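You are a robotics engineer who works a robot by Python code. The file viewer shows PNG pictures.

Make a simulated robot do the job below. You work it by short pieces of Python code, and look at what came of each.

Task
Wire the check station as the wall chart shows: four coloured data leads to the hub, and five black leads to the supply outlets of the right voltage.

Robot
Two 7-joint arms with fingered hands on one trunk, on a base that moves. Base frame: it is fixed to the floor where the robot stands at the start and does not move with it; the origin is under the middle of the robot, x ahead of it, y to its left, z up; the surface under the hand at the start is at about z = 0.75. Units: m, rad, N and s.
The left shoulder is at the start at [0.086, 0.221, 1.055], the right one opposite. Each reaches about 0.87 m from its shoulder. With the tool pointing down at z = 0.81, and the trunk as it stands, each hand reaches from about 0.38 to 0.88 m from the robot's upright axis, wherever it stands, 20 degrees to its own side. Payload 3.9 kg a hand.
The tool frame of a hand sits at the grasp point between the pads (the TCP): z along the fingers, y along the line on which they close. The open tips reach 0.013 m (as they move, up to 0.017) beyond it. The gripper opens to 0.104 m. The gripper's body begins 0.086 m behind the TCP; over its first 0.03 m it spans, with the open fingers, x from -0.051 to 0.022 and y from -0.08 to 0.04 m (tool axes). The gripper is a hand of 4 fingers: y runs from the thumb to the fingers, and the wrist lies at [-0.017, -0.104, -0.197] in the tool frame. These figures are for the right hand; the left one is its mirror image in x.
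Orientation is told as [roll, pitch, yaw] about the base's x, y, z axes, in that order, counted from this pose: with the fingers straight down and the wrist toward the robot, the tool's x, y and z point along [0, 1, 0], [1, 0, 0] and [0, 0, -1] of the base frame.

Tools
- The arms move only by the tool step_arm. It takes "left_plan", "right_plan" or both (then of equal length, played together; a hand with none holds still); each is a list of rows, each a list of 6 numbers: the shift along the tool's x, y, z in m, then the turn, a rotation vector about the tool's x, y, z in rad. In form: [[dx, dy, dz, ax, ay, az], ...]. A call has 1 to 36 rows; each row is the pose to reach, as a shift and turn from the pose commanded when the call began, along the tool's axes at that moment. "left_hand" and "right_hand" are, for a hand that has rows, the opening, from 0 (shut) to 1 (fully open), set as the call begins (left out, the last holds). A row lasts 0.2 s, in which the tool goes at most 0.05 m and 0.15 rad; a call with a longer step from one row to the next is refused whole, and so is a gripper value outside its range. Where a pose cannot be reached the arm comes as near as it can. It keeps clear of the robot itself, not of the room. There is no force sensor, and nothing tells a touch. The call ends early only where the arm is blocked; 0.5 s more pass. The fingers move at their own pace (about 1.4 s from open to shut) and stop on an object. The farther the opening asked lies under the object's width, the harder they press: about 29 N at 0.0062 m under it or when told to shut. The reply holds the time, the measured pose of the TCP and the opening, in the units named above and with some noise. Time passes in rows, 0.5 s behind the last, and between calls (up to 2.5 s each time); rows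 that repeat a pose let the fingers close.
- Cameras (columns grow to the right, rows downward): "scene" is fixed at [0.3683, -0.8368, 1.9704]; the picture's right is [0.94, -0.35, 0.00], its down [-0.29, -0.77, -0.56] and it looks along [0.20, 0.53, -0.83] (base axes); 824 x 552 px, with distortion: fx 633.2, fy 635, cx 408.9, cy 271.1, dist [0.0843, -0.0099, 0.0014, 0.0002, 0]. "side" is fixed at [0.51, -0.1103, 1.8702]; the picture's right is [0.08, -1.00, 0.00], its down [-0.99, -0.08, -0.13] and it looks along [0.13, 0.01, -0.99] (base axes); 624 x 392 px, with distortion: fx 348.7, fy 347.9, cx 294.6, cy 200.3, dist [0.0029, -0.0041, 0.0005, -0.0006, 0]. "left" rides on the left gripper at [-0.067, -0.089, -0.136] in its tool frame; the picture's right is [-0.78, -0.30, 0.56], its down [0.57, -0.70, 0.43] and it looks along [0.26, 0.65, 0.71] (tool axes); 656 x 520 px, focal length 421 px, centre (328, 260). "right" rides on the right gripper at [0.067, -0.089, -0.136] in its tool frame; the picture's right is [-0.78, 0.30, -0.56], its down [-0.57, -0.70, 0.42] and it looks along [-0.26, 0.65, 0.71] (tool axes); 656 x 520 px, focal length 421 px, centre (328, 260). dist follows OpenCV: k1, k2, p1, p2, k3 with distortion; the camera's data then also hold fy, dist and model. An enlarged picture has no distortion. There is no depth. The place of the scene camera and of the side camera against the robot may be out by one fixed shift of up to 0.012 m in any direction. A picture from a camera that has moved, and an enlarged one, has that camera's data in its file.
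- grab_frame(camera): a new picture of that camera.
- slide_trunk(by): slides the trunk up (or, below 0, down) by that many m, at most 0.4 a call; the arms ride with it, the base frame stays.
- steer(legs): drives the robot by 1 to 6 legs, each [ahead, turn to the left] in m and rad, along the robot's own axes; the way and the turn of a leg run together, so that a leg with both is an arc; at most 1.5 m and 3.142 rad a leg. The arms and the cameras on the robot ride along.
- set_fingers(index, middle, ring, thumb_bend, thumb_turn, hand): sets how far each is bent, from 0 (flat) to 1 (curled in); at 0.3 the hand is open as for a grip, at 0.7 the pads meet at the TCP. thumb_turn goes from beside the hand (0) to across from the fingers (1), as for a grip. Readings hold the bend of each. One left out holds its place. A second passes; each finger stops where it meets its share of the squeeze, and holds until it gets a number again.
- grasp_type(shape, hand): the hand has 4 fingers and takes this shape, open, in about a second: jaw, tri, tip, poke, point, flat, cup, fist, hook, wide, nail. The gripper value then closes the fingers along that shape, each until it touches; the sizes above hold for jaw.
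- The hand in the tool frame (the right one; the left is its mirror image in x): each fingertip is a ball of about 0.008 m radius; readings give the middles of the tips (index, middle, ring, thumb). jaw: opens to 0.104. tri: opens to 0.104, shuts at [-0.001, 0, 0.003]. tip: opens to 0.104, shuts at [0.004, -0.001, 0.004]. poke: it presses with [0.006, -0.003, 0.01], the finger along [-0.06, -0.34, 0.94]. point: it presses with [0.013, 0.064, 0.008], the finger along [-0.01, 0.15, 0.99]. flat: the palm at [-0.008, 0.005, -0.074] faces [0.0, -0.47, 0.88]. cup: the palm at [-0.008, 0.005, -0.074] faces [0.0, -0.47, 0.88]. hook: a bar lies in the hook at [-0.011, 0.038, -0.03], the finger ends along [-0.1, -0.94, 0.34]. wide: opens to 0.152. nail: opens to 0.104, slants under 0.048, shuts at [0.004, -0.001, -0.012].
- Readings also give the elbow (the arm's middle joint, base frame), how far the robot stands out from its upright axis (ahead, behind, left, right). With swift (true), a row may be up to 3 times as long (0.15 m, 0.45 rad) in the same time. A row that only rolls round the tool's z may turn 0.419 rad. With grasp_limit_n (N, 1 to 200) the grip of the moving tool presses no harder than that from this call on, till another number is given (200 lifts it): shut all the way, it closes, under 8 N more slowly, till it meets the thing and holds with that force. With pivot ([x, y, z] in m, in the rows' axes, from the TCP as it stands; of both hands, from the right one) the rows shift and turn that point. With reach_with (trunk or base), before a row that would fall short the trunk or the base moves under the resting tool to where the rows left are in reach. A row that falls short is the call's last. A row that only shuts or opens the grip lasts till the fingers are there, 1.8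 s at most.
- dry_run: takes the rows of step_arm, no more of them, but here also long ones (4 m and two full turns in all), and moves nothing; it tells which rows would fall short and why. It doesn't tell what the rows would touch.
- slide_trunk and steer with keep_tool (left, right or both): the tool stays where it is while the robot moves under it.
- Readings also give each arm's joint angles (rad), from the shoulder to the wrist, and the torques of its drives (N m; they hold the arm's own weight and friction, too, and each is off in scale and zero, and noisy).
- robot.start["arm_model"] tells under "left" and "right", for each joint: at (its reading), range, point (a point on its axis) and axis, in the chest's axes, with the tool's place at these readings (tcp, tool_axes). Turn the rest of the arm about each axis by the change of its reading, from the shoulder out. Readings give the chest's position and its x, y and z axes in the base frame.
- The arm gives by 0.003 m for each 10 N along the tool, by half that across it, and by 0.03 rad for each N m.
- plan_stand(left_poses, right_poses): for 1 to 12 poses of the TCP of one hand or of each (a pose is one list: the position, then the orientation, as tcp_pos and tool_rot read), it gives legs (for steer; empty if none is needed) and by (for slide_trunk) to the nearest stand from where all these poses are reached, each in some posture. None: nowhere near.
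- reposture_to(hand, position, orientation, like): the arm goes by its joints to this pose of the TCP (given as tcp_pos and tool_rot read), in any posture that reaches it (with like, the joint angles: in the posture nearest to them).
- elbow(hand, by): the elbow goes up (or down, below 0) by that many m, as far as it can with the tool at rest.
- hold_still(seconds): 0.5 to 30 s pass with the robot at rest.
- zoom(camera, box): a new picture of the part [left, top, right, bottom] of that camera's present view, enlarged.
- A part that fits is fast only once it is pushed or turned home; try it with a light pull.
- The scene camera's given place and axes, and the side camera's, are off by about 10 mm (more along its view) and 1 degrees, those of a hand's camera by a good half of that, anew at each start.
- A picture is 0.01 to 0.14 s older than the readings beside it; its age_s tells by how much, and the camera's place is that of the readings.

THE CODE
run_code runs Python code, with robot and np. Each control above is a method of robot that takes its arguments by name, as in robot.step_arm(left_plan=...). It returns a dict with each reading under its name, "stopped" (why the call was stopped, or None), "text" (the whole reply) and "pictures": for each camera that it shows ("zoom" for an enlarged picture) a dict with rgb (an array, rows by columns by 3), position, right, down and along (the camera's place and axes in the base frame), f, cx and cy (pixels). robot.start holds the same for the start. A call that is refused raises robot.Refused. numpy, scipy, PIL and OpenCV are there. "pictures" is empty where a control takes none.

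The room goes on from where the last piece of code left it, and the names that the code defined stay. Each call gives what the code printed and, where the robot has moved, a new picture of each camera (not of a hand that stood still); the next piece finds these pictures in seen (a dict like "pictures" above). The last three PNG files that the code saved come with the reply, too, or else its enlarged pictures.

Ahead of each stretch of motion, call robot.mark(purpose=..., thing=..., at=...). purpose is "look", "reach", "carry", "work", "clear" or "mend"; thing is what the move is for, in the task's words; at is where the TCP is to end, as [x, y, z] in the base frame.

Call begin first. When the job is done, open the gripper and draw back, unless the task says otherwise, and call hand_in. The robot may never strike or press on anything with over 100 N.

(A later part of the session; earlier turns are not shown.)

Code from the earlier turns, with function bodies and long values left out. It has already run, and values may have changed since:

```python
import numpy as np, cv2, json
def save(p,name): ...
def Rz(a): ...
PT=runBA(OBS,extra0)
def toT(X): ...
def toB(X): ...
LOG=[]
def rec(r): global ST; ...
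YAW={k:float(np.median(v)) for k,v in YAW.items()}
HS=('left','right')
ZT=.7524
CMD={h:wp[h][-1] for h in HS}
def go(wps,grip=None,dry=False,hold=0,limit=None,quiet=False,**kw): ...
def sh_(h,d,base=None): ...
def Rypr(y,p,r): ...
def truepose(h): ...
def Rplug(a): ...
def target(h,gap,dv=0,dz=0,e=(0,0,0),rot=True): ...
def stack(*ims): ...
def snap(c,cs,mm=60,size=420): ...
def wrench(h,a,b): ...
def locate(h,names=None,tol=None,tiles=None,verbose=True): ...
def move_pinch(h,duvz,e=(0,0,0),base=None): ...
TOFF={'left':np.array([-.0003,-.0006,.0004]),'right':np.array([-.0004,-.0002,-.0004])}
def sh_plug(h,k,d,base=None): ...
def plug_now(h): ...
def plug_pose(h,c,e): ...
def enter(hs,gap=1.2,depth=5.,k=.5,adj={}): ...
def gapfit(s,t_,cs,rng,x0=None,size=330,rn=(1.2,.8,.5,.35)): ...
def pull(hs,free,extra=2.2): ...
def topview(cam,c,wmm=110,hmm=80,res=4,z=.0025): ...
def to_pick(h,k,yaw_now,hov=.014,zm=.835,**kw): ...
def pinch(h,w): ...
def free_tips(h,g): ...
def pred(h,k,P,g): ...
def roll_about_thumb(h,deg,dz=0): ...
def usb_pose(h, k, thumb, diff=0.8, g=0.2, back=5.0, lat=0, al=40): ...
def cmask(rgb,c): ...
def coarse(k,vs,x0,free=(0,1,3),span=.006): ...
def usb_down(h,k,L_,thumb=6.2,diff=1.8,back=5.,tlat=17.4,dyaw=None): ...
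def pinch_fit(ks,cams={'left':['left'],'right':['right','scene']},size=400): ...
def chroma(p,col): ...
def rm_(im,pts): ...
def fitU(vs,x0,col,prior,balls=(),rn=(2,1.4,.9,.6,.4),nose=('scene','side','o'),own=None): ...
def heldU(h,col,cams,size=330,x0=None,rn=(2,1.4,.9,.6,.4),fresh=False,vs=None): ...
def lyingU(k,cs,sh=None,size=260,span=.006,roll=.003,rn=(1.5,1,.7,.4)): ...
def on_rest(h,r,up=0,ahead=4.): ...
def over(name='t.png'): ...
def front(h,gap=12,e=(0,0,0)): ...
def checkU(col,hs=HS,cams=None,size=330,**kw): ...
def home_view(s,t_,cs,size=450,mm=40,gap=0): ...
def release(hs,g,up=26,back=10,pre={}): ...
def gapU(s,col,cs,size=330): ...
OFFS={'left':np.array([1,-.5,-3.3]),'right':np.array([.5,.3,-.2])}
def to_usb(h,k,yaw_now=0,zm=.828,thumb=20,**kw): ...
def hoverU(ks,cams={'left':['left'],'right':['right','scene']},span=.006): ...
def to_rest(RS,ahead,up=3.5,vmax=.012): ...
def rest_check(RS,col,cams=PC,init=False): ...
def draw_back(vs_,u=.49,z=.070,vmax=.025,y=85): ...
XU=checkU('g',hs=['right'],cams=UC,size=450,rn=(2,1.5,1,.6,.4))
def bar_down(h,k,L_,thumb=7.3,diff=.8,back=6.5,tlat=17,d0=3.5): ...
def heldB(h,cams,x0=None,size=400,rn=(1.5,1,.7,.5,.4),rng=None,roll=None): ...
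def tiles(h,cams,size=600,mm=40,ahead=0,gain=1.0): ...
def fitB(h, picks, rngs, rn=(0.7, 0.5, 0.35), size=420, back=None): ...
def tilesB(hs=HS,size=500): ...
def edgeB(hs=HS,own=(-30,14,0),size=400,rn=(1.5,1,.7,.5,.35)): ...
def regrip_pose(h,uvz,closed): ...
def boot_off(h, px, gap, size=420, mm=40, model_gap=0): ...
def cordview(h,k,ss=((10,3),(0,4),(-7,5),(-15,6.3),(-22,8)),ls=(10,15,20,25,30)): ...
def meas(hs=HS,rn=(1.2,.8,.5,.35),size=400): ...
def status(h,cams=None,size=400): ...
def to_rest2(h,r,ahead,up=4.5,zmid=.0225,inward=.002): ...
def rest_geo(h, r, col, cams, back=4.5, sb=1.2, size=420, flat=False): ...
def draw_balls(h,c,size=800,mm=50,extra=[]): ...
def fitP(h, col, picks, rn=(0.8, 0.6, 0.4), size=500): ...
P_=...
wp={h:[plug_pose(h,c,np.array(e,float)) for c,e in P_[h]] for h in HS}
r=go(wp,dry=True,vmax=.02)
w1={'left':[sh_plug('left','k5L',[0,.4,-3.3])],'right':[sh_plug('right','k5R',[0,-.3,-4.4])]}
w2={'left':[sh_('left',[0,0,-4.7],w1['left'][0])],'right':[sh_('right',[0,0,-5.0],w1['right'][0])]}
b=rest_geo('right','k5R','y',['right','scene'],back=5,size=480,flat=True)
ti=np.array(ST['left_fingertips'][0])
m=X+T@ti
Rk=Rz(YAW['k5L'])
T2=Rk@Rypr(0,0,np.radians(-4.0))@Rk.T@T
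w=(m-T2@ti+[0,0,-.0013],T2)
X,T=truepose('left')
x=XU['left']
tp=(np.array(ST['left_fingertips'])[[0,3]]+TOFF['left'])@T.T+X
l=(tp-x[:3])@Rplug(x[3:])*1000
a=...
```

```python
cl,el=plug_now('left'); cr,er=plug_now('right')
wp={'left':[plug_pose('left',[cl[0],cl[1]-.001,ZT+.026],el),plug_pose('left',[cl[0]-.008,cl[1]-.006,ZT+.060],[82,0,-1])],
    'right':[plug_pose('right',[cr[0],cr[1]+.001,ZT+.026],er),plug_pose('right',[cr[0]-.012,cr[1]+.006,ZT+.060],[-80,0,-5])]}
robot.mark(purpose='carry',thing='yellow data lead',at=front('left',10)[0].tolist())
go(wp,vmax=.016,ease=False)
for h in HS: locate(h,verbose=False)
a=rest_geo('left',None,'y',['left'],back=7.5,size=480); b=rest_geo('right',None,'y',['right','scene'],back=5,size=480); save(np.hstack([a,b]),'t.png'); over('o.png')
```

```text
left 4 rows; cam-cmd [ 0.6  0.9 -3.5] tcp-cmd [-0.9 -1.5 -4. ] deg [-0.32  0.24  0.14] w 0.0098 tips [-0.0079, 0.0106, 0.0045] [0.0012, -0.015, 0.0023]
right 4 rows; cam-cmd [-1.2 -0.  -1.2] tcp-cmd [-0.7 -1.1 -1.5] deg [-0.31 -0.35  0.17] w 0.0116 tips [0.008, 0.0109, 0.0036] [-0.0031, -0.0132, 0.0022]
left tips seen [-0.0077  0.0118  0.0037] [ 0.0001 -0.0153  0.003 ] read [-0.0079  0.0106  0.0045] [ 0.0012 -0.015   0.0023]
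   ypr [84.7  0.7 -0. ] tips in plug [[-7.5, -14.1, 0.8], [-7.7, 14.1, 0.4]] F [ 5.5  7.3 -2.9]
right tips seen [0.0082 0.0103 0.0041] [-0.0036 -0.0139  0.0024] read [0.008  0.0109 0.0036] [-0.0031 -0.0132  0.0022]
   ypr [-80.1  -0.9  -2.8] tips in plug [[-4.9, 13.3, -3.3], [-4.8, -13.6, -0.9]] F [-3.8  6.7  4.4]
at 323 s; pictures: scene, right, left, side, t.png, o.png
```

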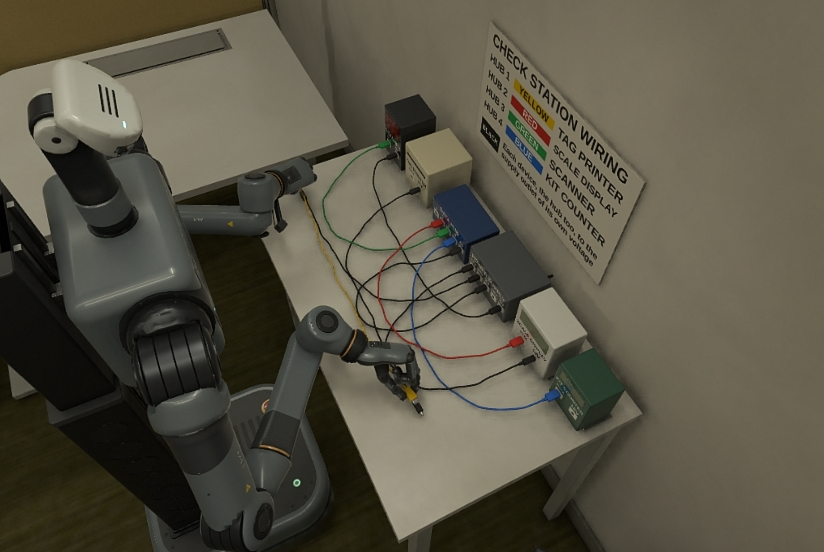

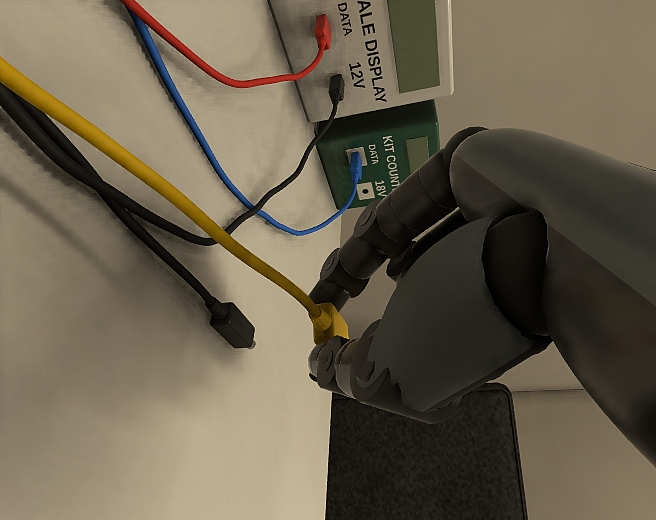

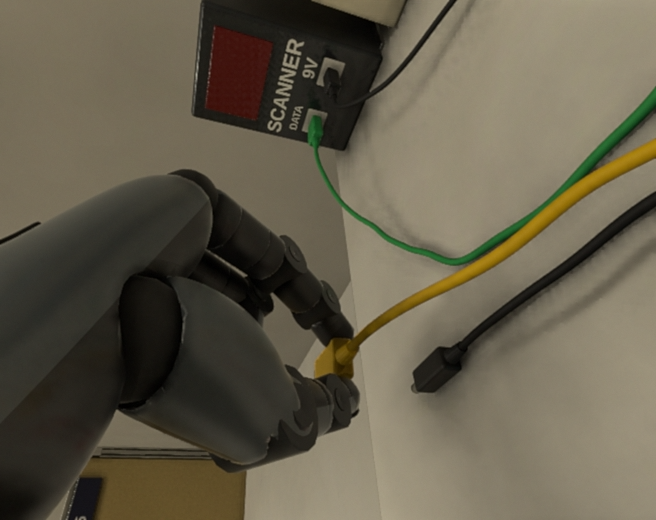

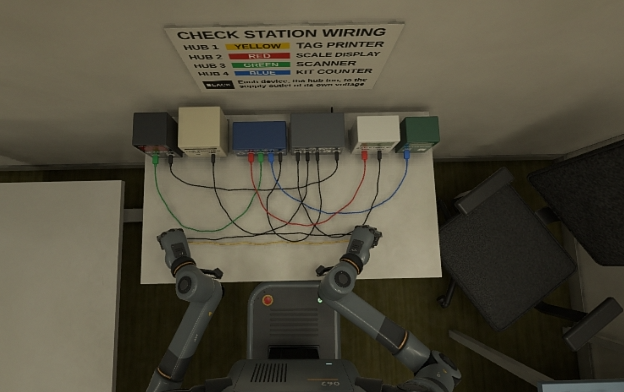

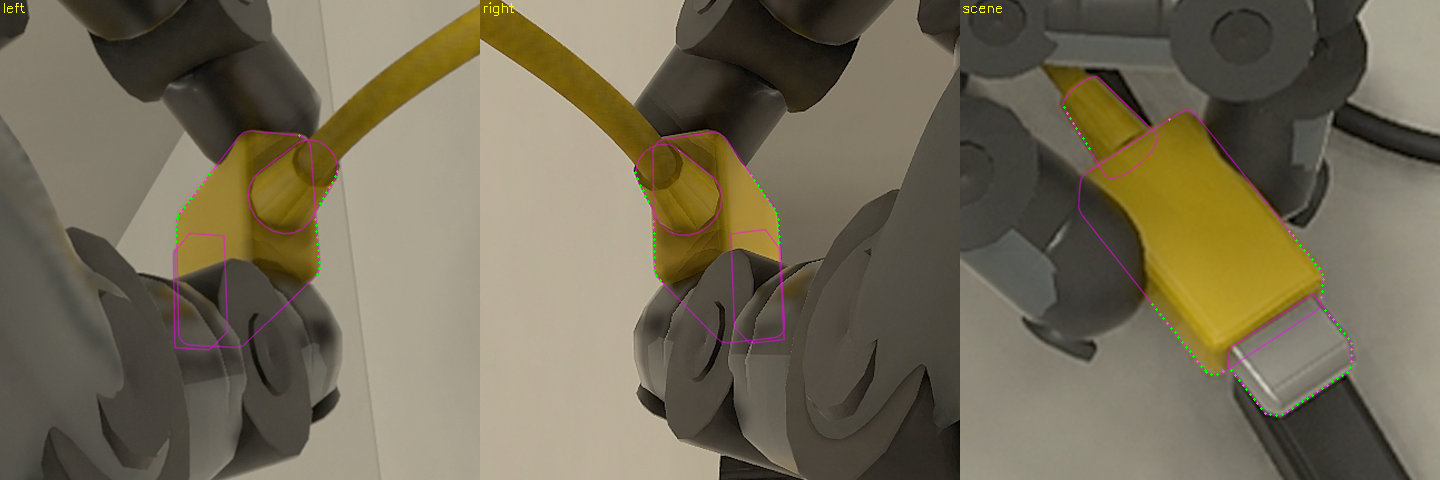

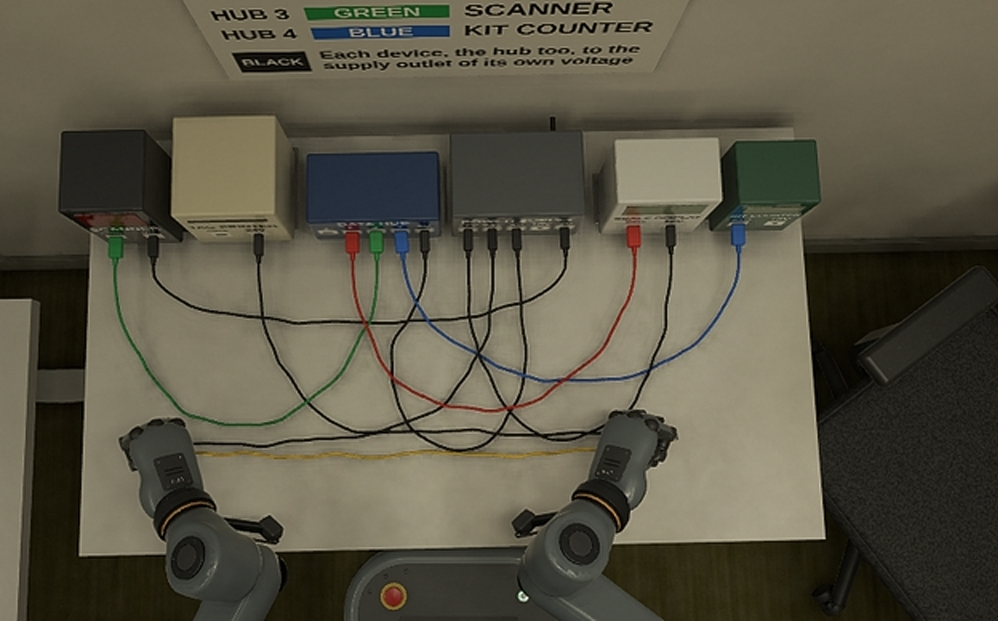

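```python
c=toB(np.array([.51,-.17,ZT+.008]))
save(np.hstack([snap(c,['side','scene'],mm=110,size=600)]),'t.png')
```

```text
at 323 s; pictures: t.png
```

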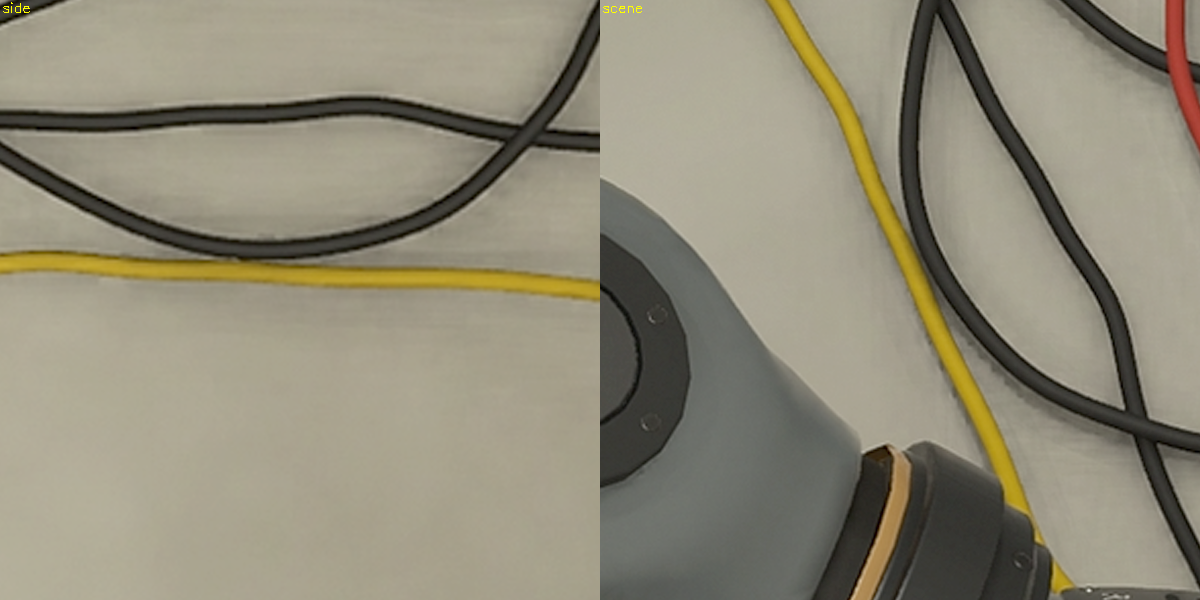

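```python
OFF={h:OFFS[h].copy() for h in HS}
vL=toT(PT['prD'])[1]; vR=toT(PT['h1'])[1]
P_={'left':[([.535,.215,ZT+.110],[78,0,0]),([.625,.19,ZT+.125],[48,0,0]),([.695,.160,ZT+.105],[16,0,0]),([.72,.145,ZT+.085],[6,0,0]),([.735,vL+.002,ZT+.062],[2,0,0]),([.752,vL,ZT+.047],[0,0,0])],
    'right':[([.533,-.402,ZT+.110],[-76,0,-2]),([.625,-.345,ZT+.125],[-48,0,-1]),([.695,-.215,ZT+.105],[-18,0,0]),([.72,-.075,ZT+.088],[-6,0,0]),([.735,vR-.004,ZT+.066],[-2,0,0]),([.752,vR,ZT+.048],[0,0,0])]}
wp={h:[plug_pose(h,c,np.array(e,float)) for c,e in P_[h]]+[front(h,10)] for h in HS}
r=go(wp,dry=True,vmax=.036)
if 'every row' in r['text']:
    robot.mark(purpose='carry',thing='yellow data lead',at=wp['left'][-1][0].tolist())
    go(wp,vmax=.036); b0=LOG[-1]
    for h in HS: locate(h,verbose=False)
    save(stack(tiles('left',['left','scene','side','right'],size=400),tiles('right',['right','scene','side','left'],size=400)),'t.png')
```

```text
20 rows; every row is in reach
left 20 rows; cam-cmd [-1.9 -0.9 -2.9] tcp-cmd [ 0.2 -0.1 -4.6] deg [-0.35  0.1   0.27] w 0.0071 tips [-0.0082, 0.0106, 0.0048] [0.0001, -0.0147, 0.0028]
right 20 rows; cam-cmd [-2.2  0.5  0.1] tcp-cmd [-2.1  0.7 -0.7] deg [-0.02 -0.2  -0.17] w 0.0105 tips [0.008, 0.0109, 0.0036] [0.0035, -0.0137, 0.0026]
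at 327 s; pictures: scene, right, left, side, t.png
```

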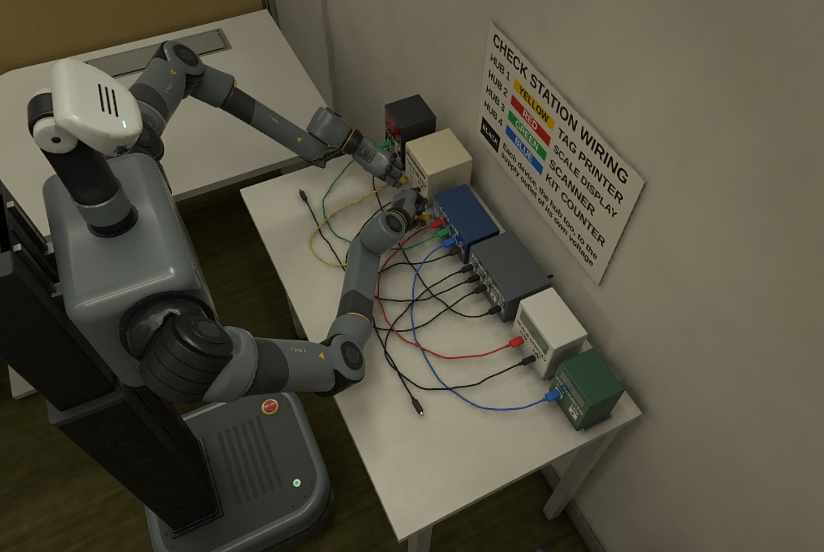

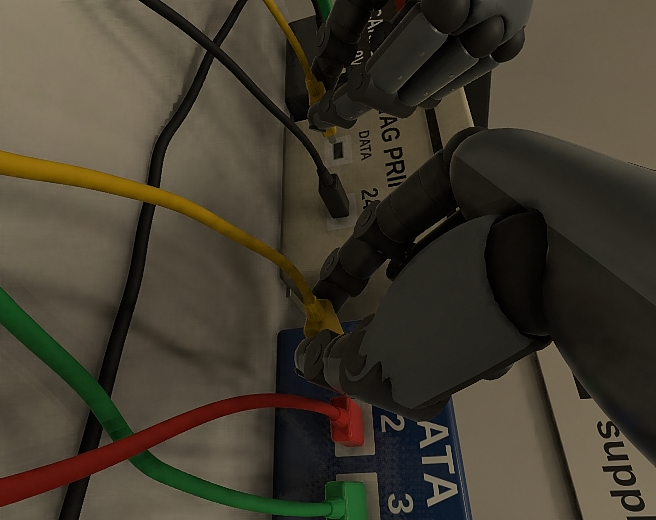

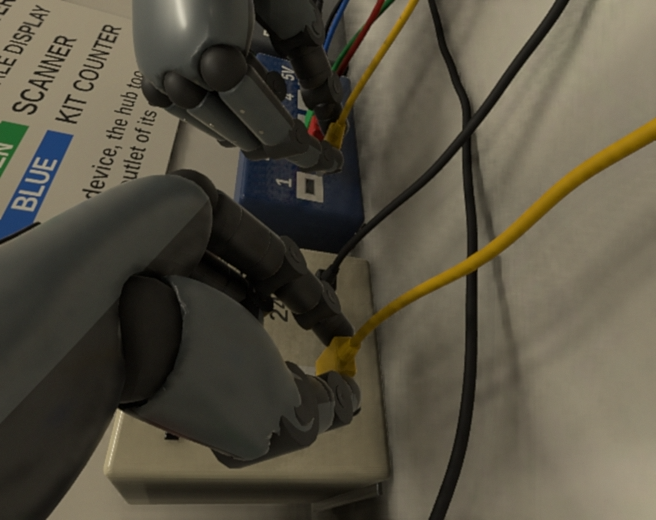

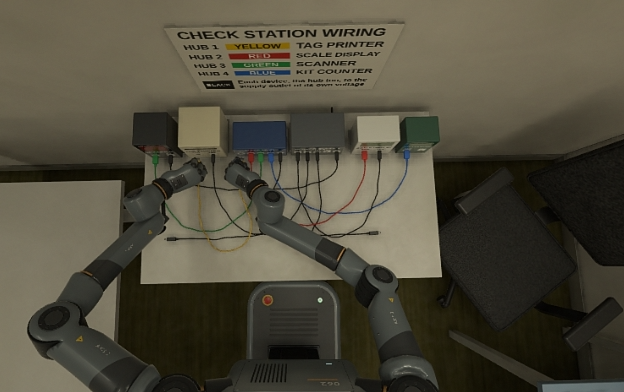

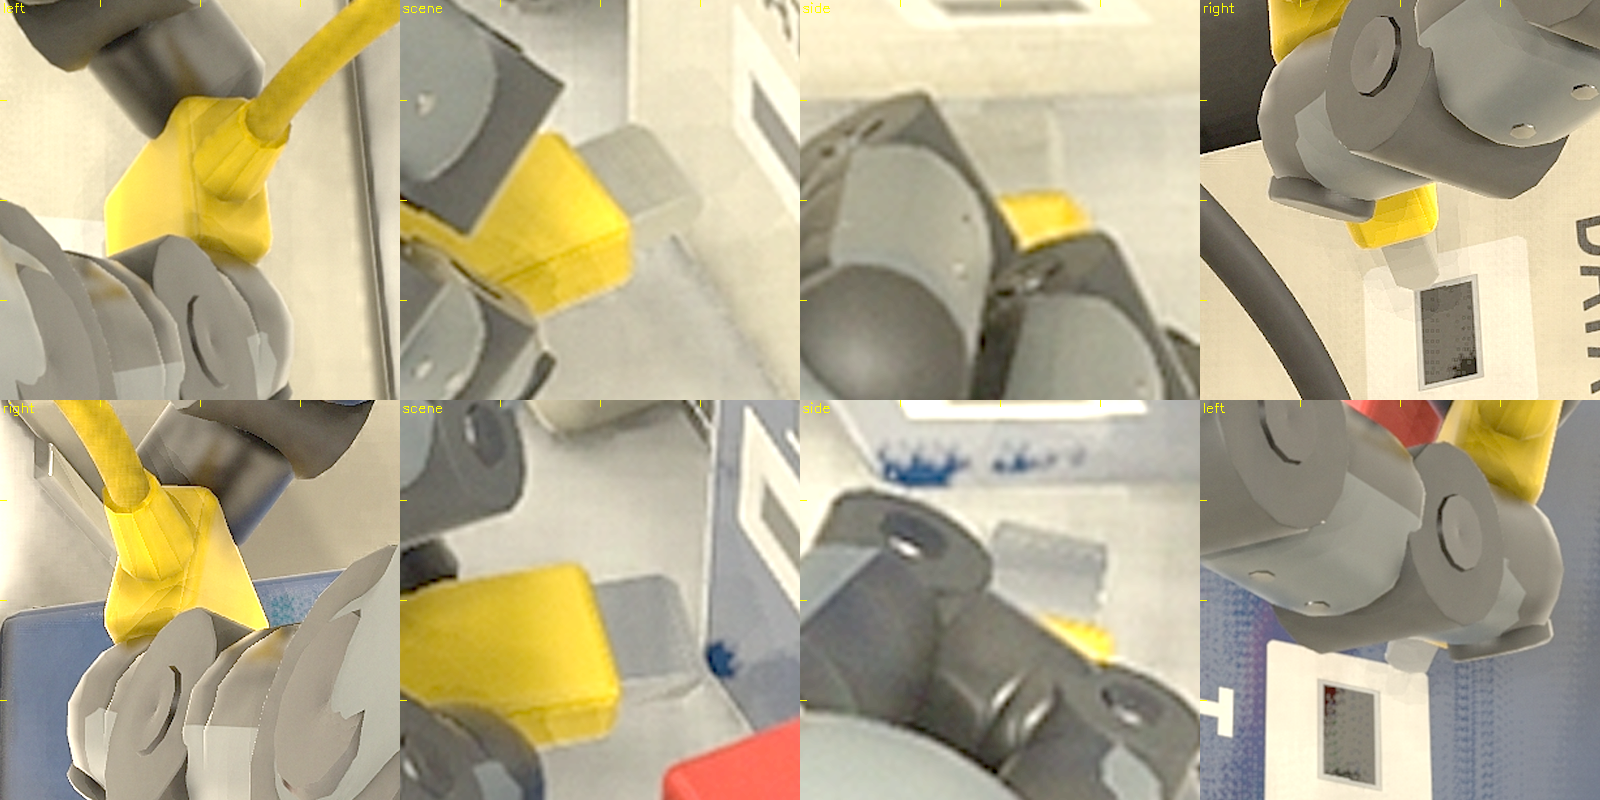

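```python
UC={'left':['left','scene','right'],'right':['right','scene','side']}
XU.update(checkU('y',cams=UC,size=500))
```

```text
left nose-socket [-11.51   1.61  -0.31] ypr [ 3.3 -0.3 -2. ] tips in plug [[-8.0, -12.0, -0.9], [-7.0, 14.6, 1.2]] n [35, 49, 26]
right nose-socket [-14.43  -3.02   0.1 ] ypr [-8.3 -1.  -8.6] tips in plug [[-5.3, 14.1, 0.9], [-6.5, -10.1, -5.4]] n [17, 51, 30]
at 327 s; pictures: t.png
```

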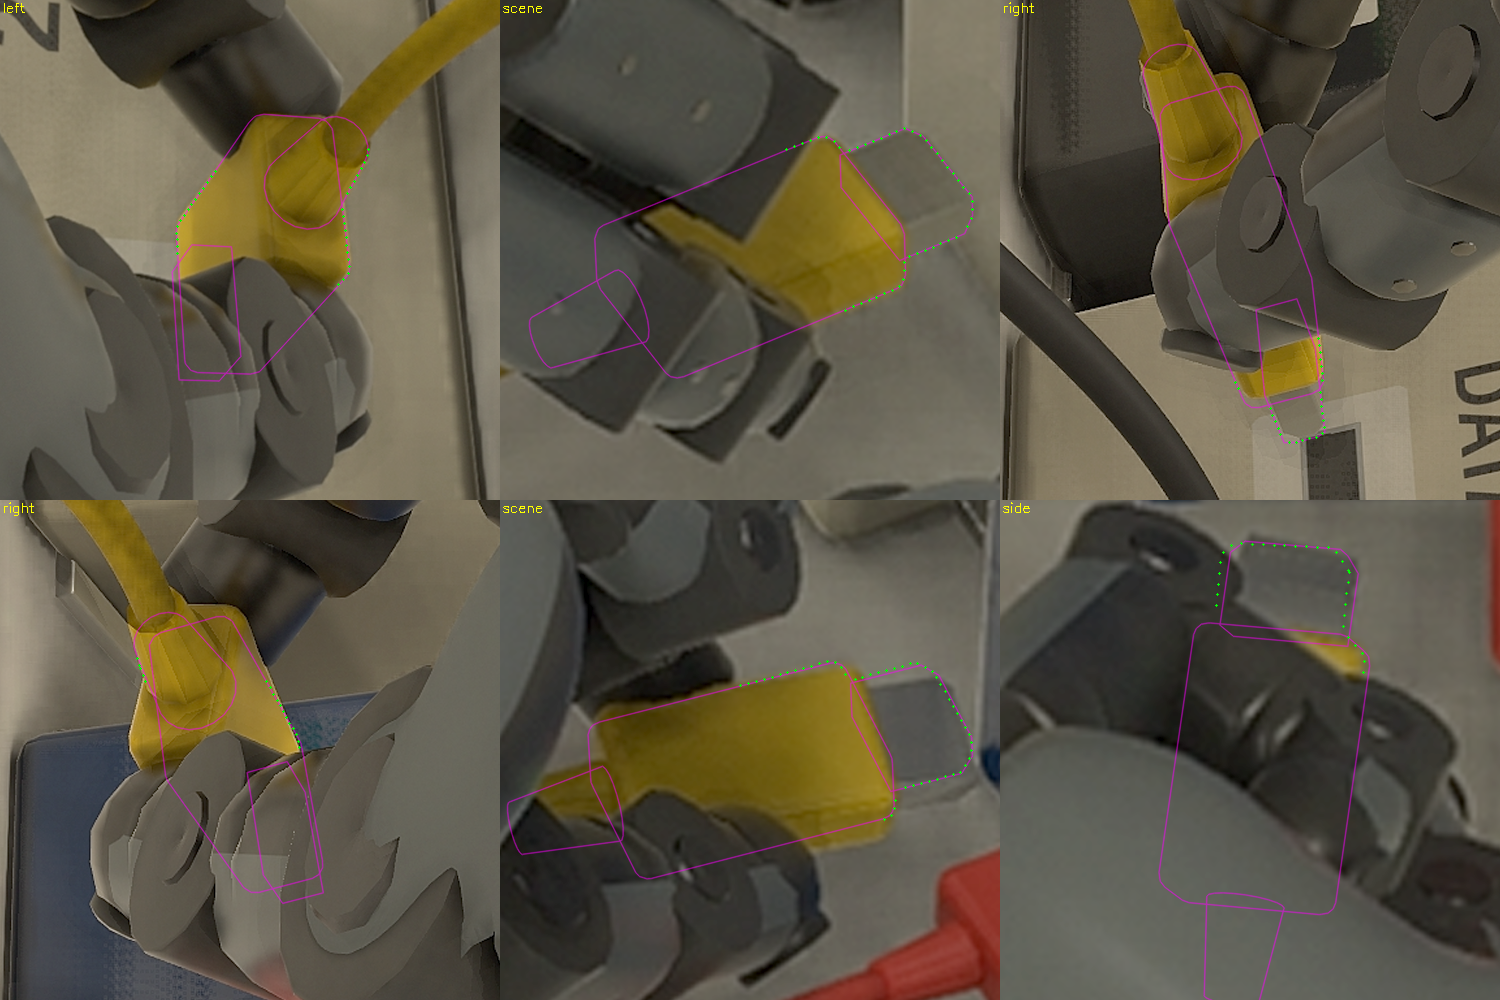

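```python
b=fitP('right','y',[('right','boot',(157,108)),('right','rti',(238,109)),('right','rbt',(132,251)),('right','fti',(299,252)),('scene','fti',(352,167)),('scene','ftt',(394,301)),('scene','fbt',(386,336)),('scene','sti',(449,181)),('scene','stt',(475,270)),('scene','rti',(94,208)),('side','sti',(251,39)),('side','stt',(359,66))])
save(b,'t.png')
```

```text
picks only [-14.12  -3.7   -2.71] [-12.9   1.4   7.8] rms 0.26
right nose-socket [-13.84  -3.61  -2.89] ypr [-13.4   1.4   8.4] tips in plug [[-7.2, 11.9, -1.2], [-6.0, -13.1, -0.1]]
at 327 s; pictures: t.png
```

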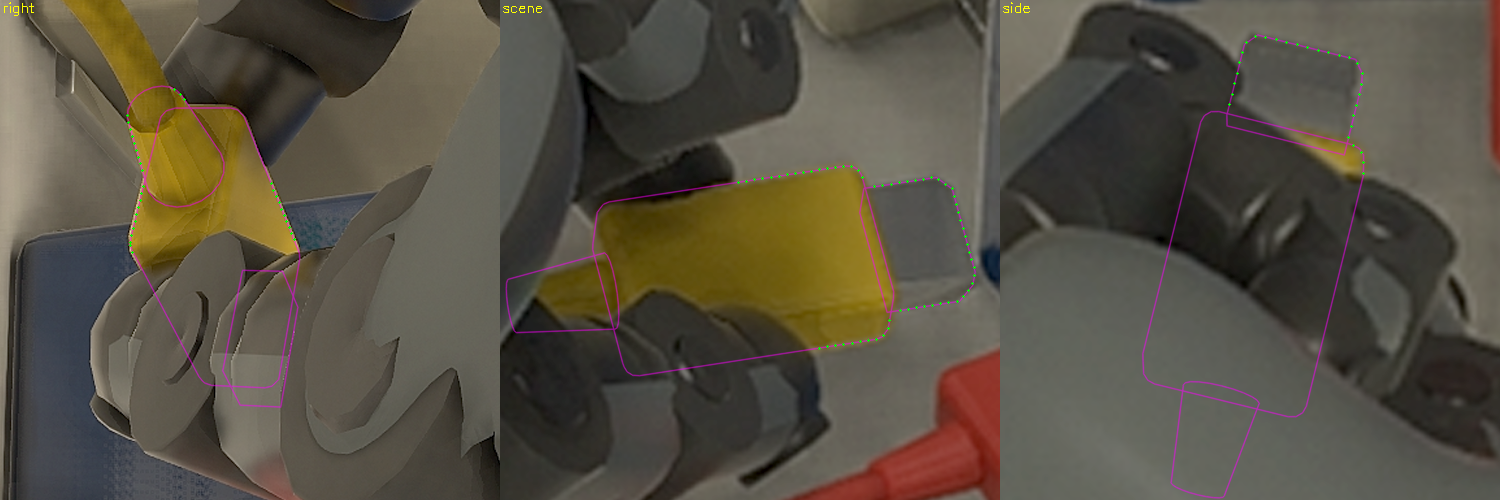

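```python
e=plug_now('left')[1]; wl=[target('left',2.6,e=e*.4)]
e=plug_now('right')[1]; wr=[target('right',4.5,e=e*.5,dv=-.5,dz=-.5)]
robot.mark(purpose='carry',thing='yellow data lead',at=wl[-1][0].tolist())
go({'left':wl,'right':wr},vmax=.004,wmax=.05,ease=False); b0=LOG[-1]
XU.update(checkU('y',cams=UC,size=500,rn=(1.5,1,.7,.4)))
```

```text
left 3 rows; cam-cmd [-0.6  0.7 -4.9] tcp-cmd [-0.2  1.4 -4.7] deg [-0.2   0.03  0.17] w 0.0082 tips [-0.0082, 0.0106, 0.0048] [0.0006, -0.0141, 0.0027]
right 3 rows; cam-cmd [-1.3  1.5  0.5] tcp-cmd [-0.   0.3  0.8] deg [-0.02 -0.27 -0.14] w 0.0115 tips [0.008, 0.0109, 0.0036] [0.0004, -0.0138, 0.0018]
left nose-socket [-2.12  0.61 -0.67] ypr [ 0.8 -0.5 -0.1] tips in plug [[-8.4, -11.9, -0.9], [-7.1, 14.3, 1.3]] n [34, 50, 33]
right nose-socket [-2.45  2.04  1.63] ypr [-0.6 -0.7 -0.1] tips in plug [[-6.4, 12.8, -1.4], [-6.1, -13.1, 0.3]] n [30, 60, 31]
at 329 s; pictures: scene, right, left, side, t.png
```

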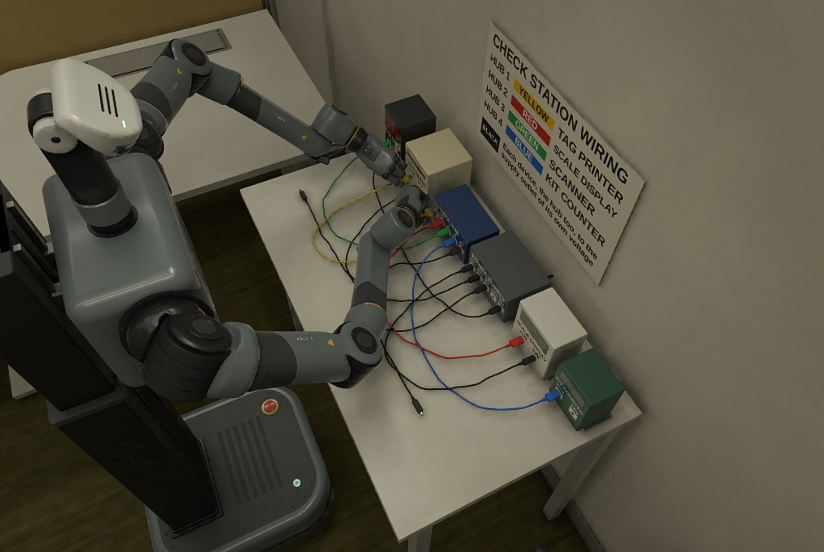

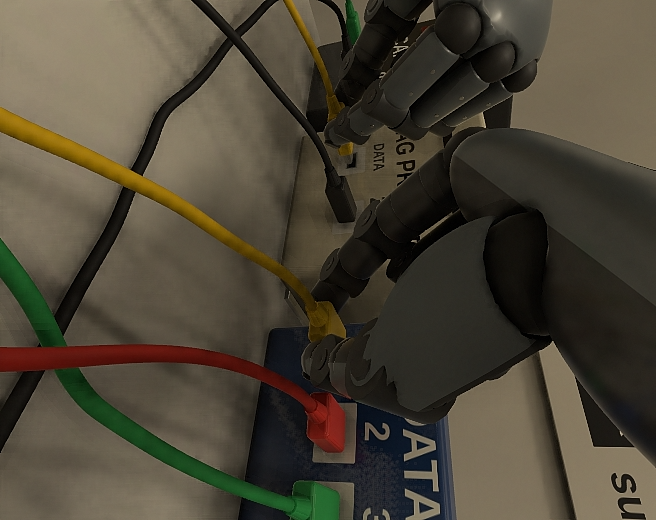

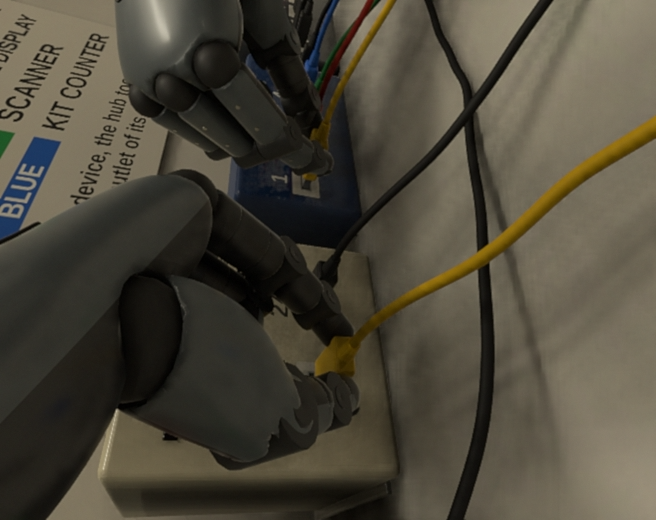

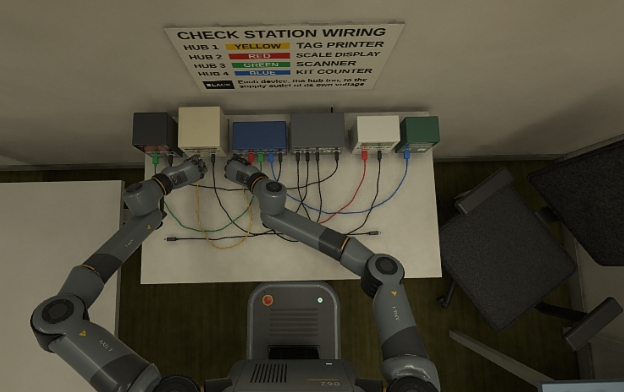

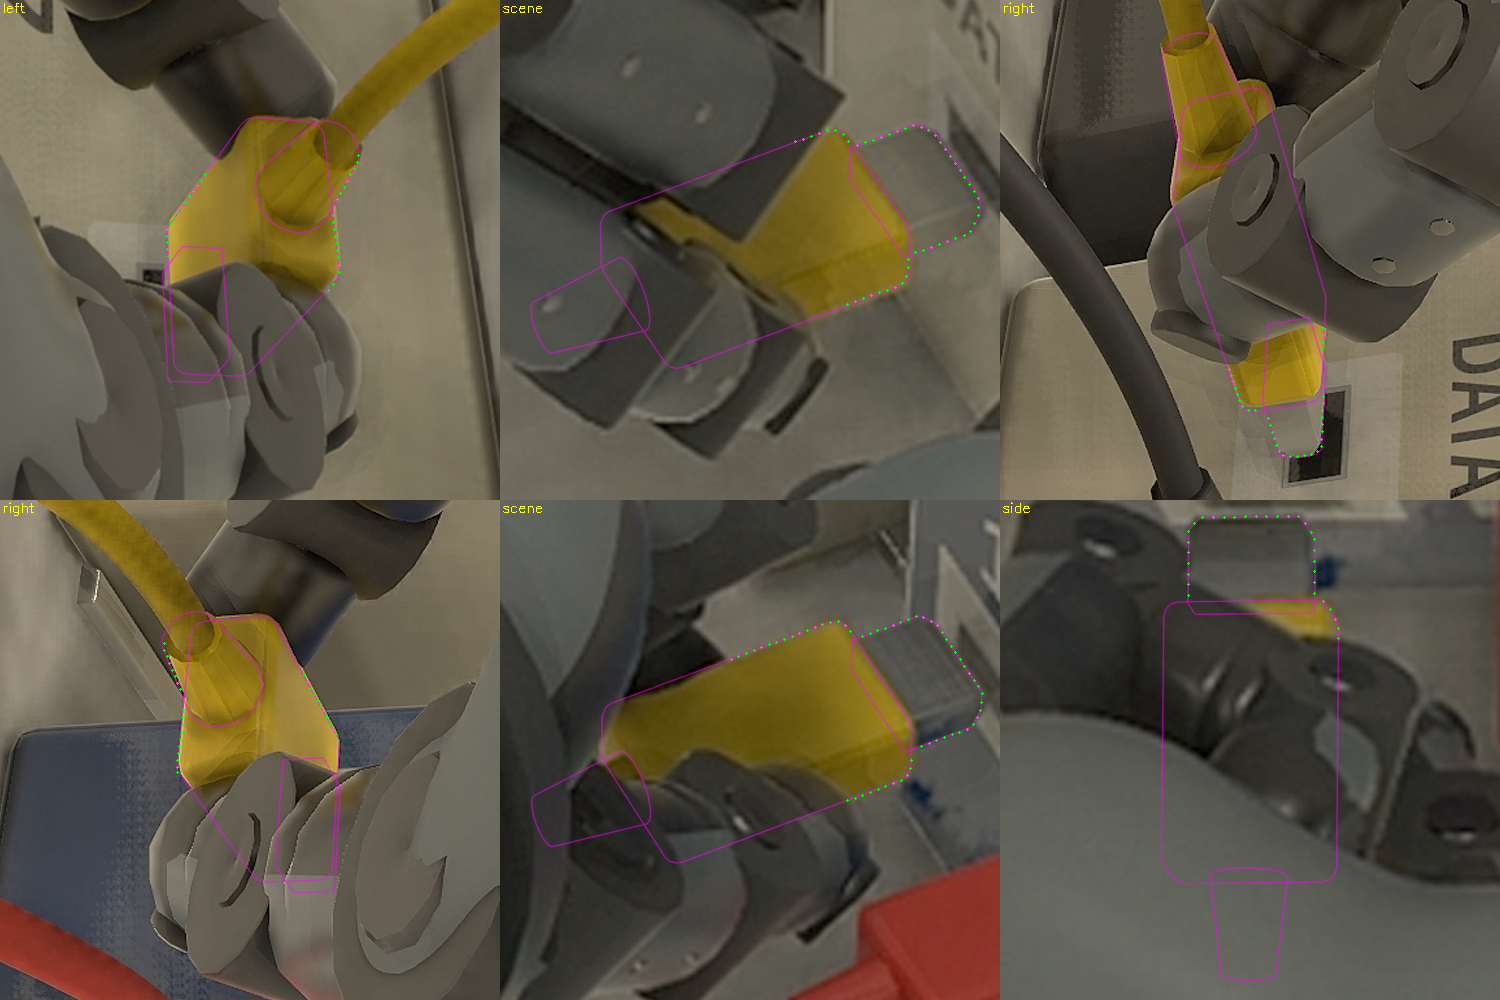

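```python
wp=enter(HS,gap=1.9,depth=5.4,adj={'left':(0,0),'right':(-.3,-.3)})
robot.mark(purpose='work',thing='yellow data lead',at=wp['left'][-1][0].tolist())
go(wp,vmax=.0017,ease=False)
XU.update(checkU('y',cams=UC,size=500,rn=(1.5,1,.7,.4)))
for h in HS: print(h,'F',np.round(wrench(h,b0,LOG[-1])[0],1),'true-cmd',np.round(toT(truepose(h)[0]-CMD[h][0])*1000,1))
```

```text
left 7 rows; cam-cmd [-2.9  0.4 -3.8] tcp-cmd [-2.5  0.7 -4.8] deg [-0.32 -0.07 -0.03] w 0.0095 tips [-0.0077, 0.0099, 0.0035] [0.0023, -0.015, 0.0031]
right 7 rows; cam-cmd [-4.8  1.5  0.6] tcp-cmd [-2.6  3.3 -1.9] deg [ 0.07 -0.6   0.2 ] w 0.0103 tips [0.0074, 0.0094, 0.0033] [-0.0014, -0.0133, 0.0014]
left nose-socket [ 1.26 -0.69 -0.12] ypr [-4.4  3.6  6.2] tips in plug [[-7.8, -13.0, 0.6], [-6.9, 13.8, -0.6]] n [16, 30, 25]
right nose-socket [0.35 4.54 0.96] ypr [  9.7   0.3 -13.6] tips in plug [[-4.3, 12.4, -0.5], [-7.1, -11.7, -3.3]] n [16, 37, 14]
left F [ 4.  -0.7  0.1] true-cmd [-2.5  1.  -3.2]
right F [ 4.7  0.5 -0.6] true-cmd [-3.4  2.9 -0.1]
at 331 s; pictures: scene, left, side, t.png
```

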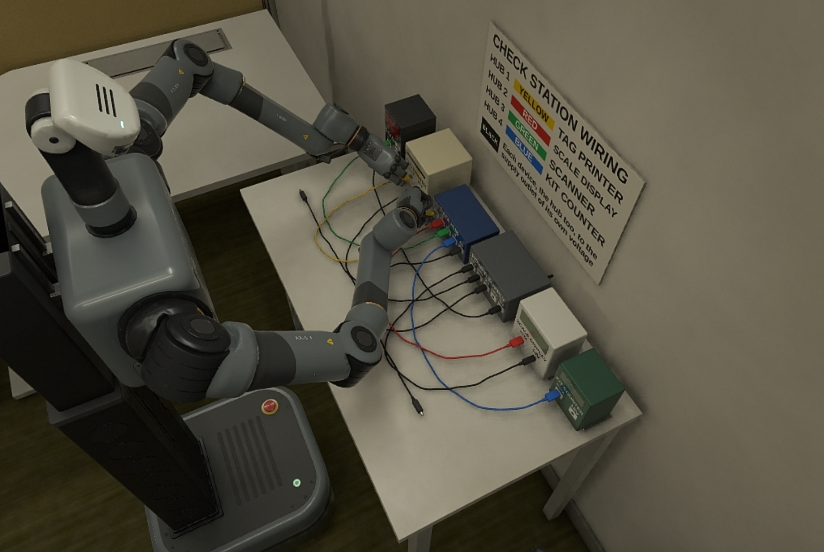

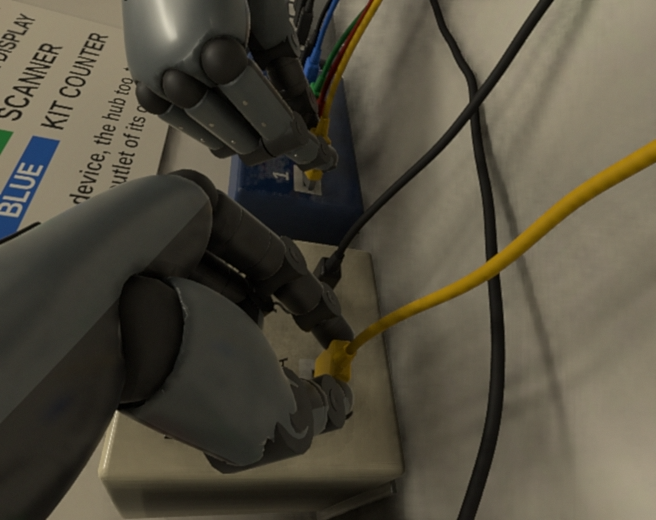

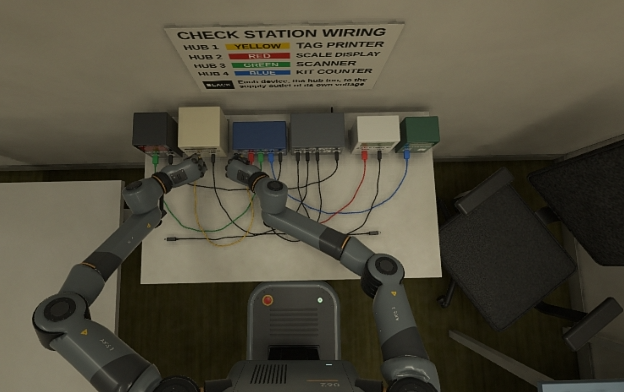

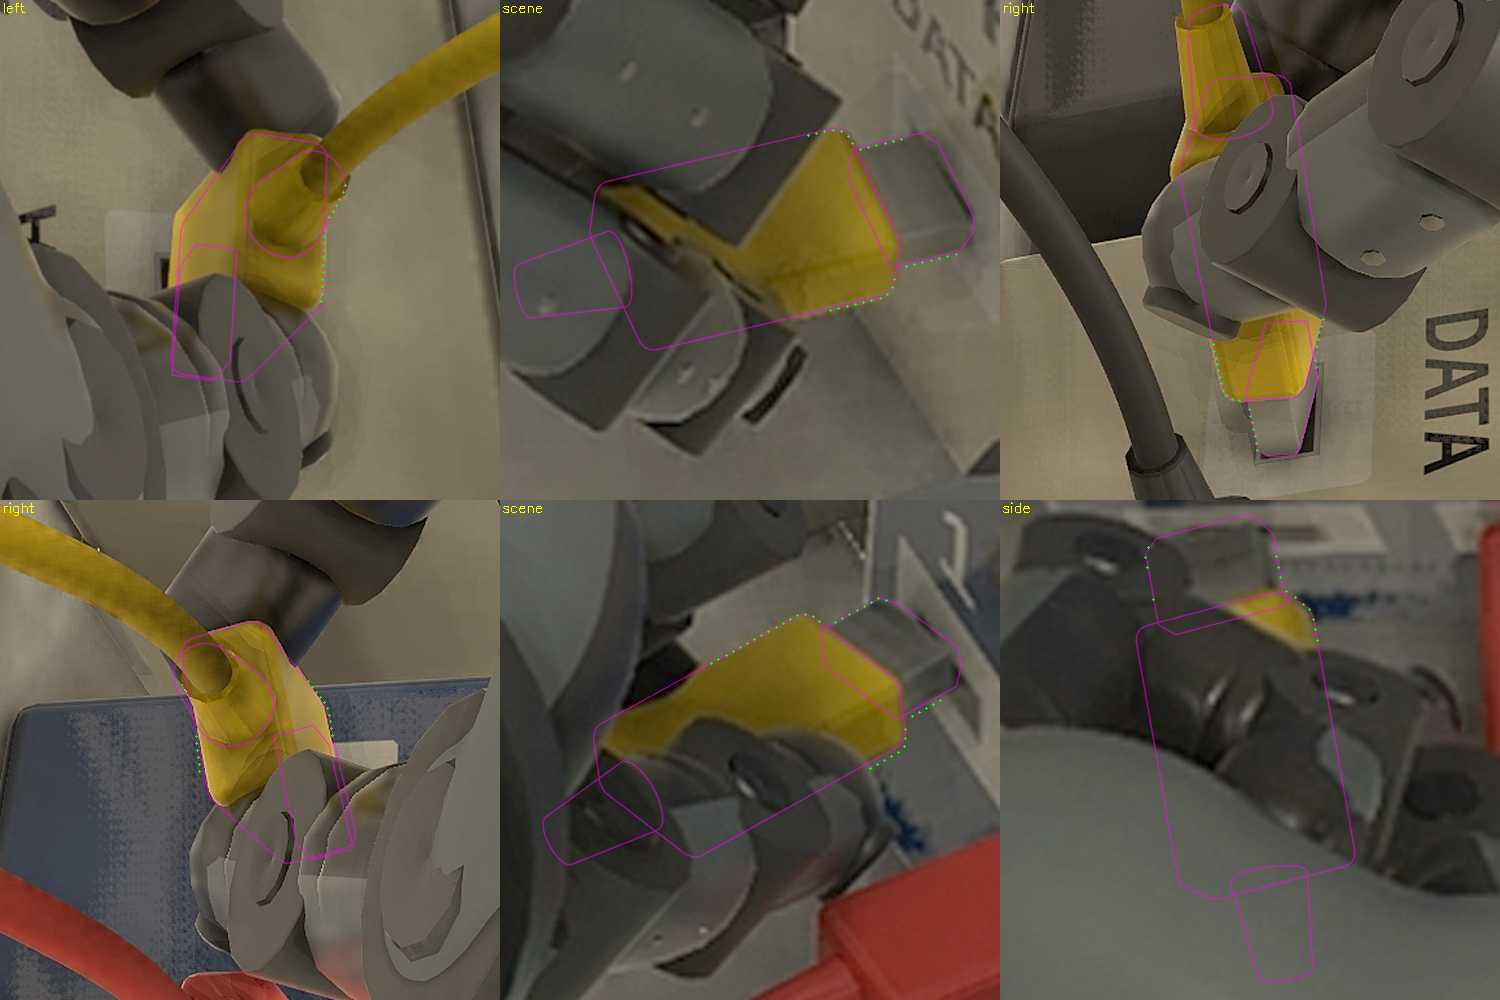

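```python
wl0=move_pinch('left',[.5,-1.5,-1.4],e=(0,0,-3)); wl=sh_('left',[4,-.2,-.2],wl0)
wr0=sh_('right',[-4,0,0]); wr=sh_('right',[-6.0,0,0])
robot.mark(purpose='mend',thing='yellow data lead',at=wr[0].tolist())
go({'left':[wl0,wl],'right':[wr0,wr]},vmax=.0022,wmax=.03,ease=False)
XU.update(checkU('y',cams=UC,size=500,rn=(1.5,1,.7,.4)))
for h in HS: print(h,'F',np.round(wrench(h,b0,LOG[-1])[0],1),'true-cmd',np.round(toT(truepose(h)[0]-CMD[h][0])*1000,1))
```

```text
left 4 rows; cam-cmd [-4.9  1.8 -5.3] tcp-cmd [-2.9  1.4 -5.9] deg [-0.04  0.53  0.53] w 0.0089 tips [-0.0088, 0.0089, 0.0041] [0.0023, -0.015, 0.0031]
right 4 rows; cam-cmd [-2.4  0.2  0.7] tcp-cmd [-2.   1.6  1. ] deg [-0.03 -0.72  0.08] w 0.0092 tips [0.0074, 0.0094, 0.0033] [-0.0006, -0.0138, 0.0038]
left nose-socket [ 3.79 -0.28  0.07] ypr [-1.8 -4.7  1. ] tips in plug [[-8.0, -11.9, -0.8], [-5.2, 14.3, 0.1]] n [34, 26, 10]
right nose-socket [-3.02  2.28 -1.06] ypr [ 3.3 -0.2 -4.8] tips in plug [[-7.0, 9.2, 0.5], [-6.1, -15.3, -1.0]] n [26, 59, 31]
left F [10.4 -4.  -1.4] true-cmd [-3.3  2.3 -5.4]
right F [ 3.2  3.1 -2.8] true-cmd [-2.3  0.9  0.8]
at 333 s; pictures: scene, right, left, side, t.png
```

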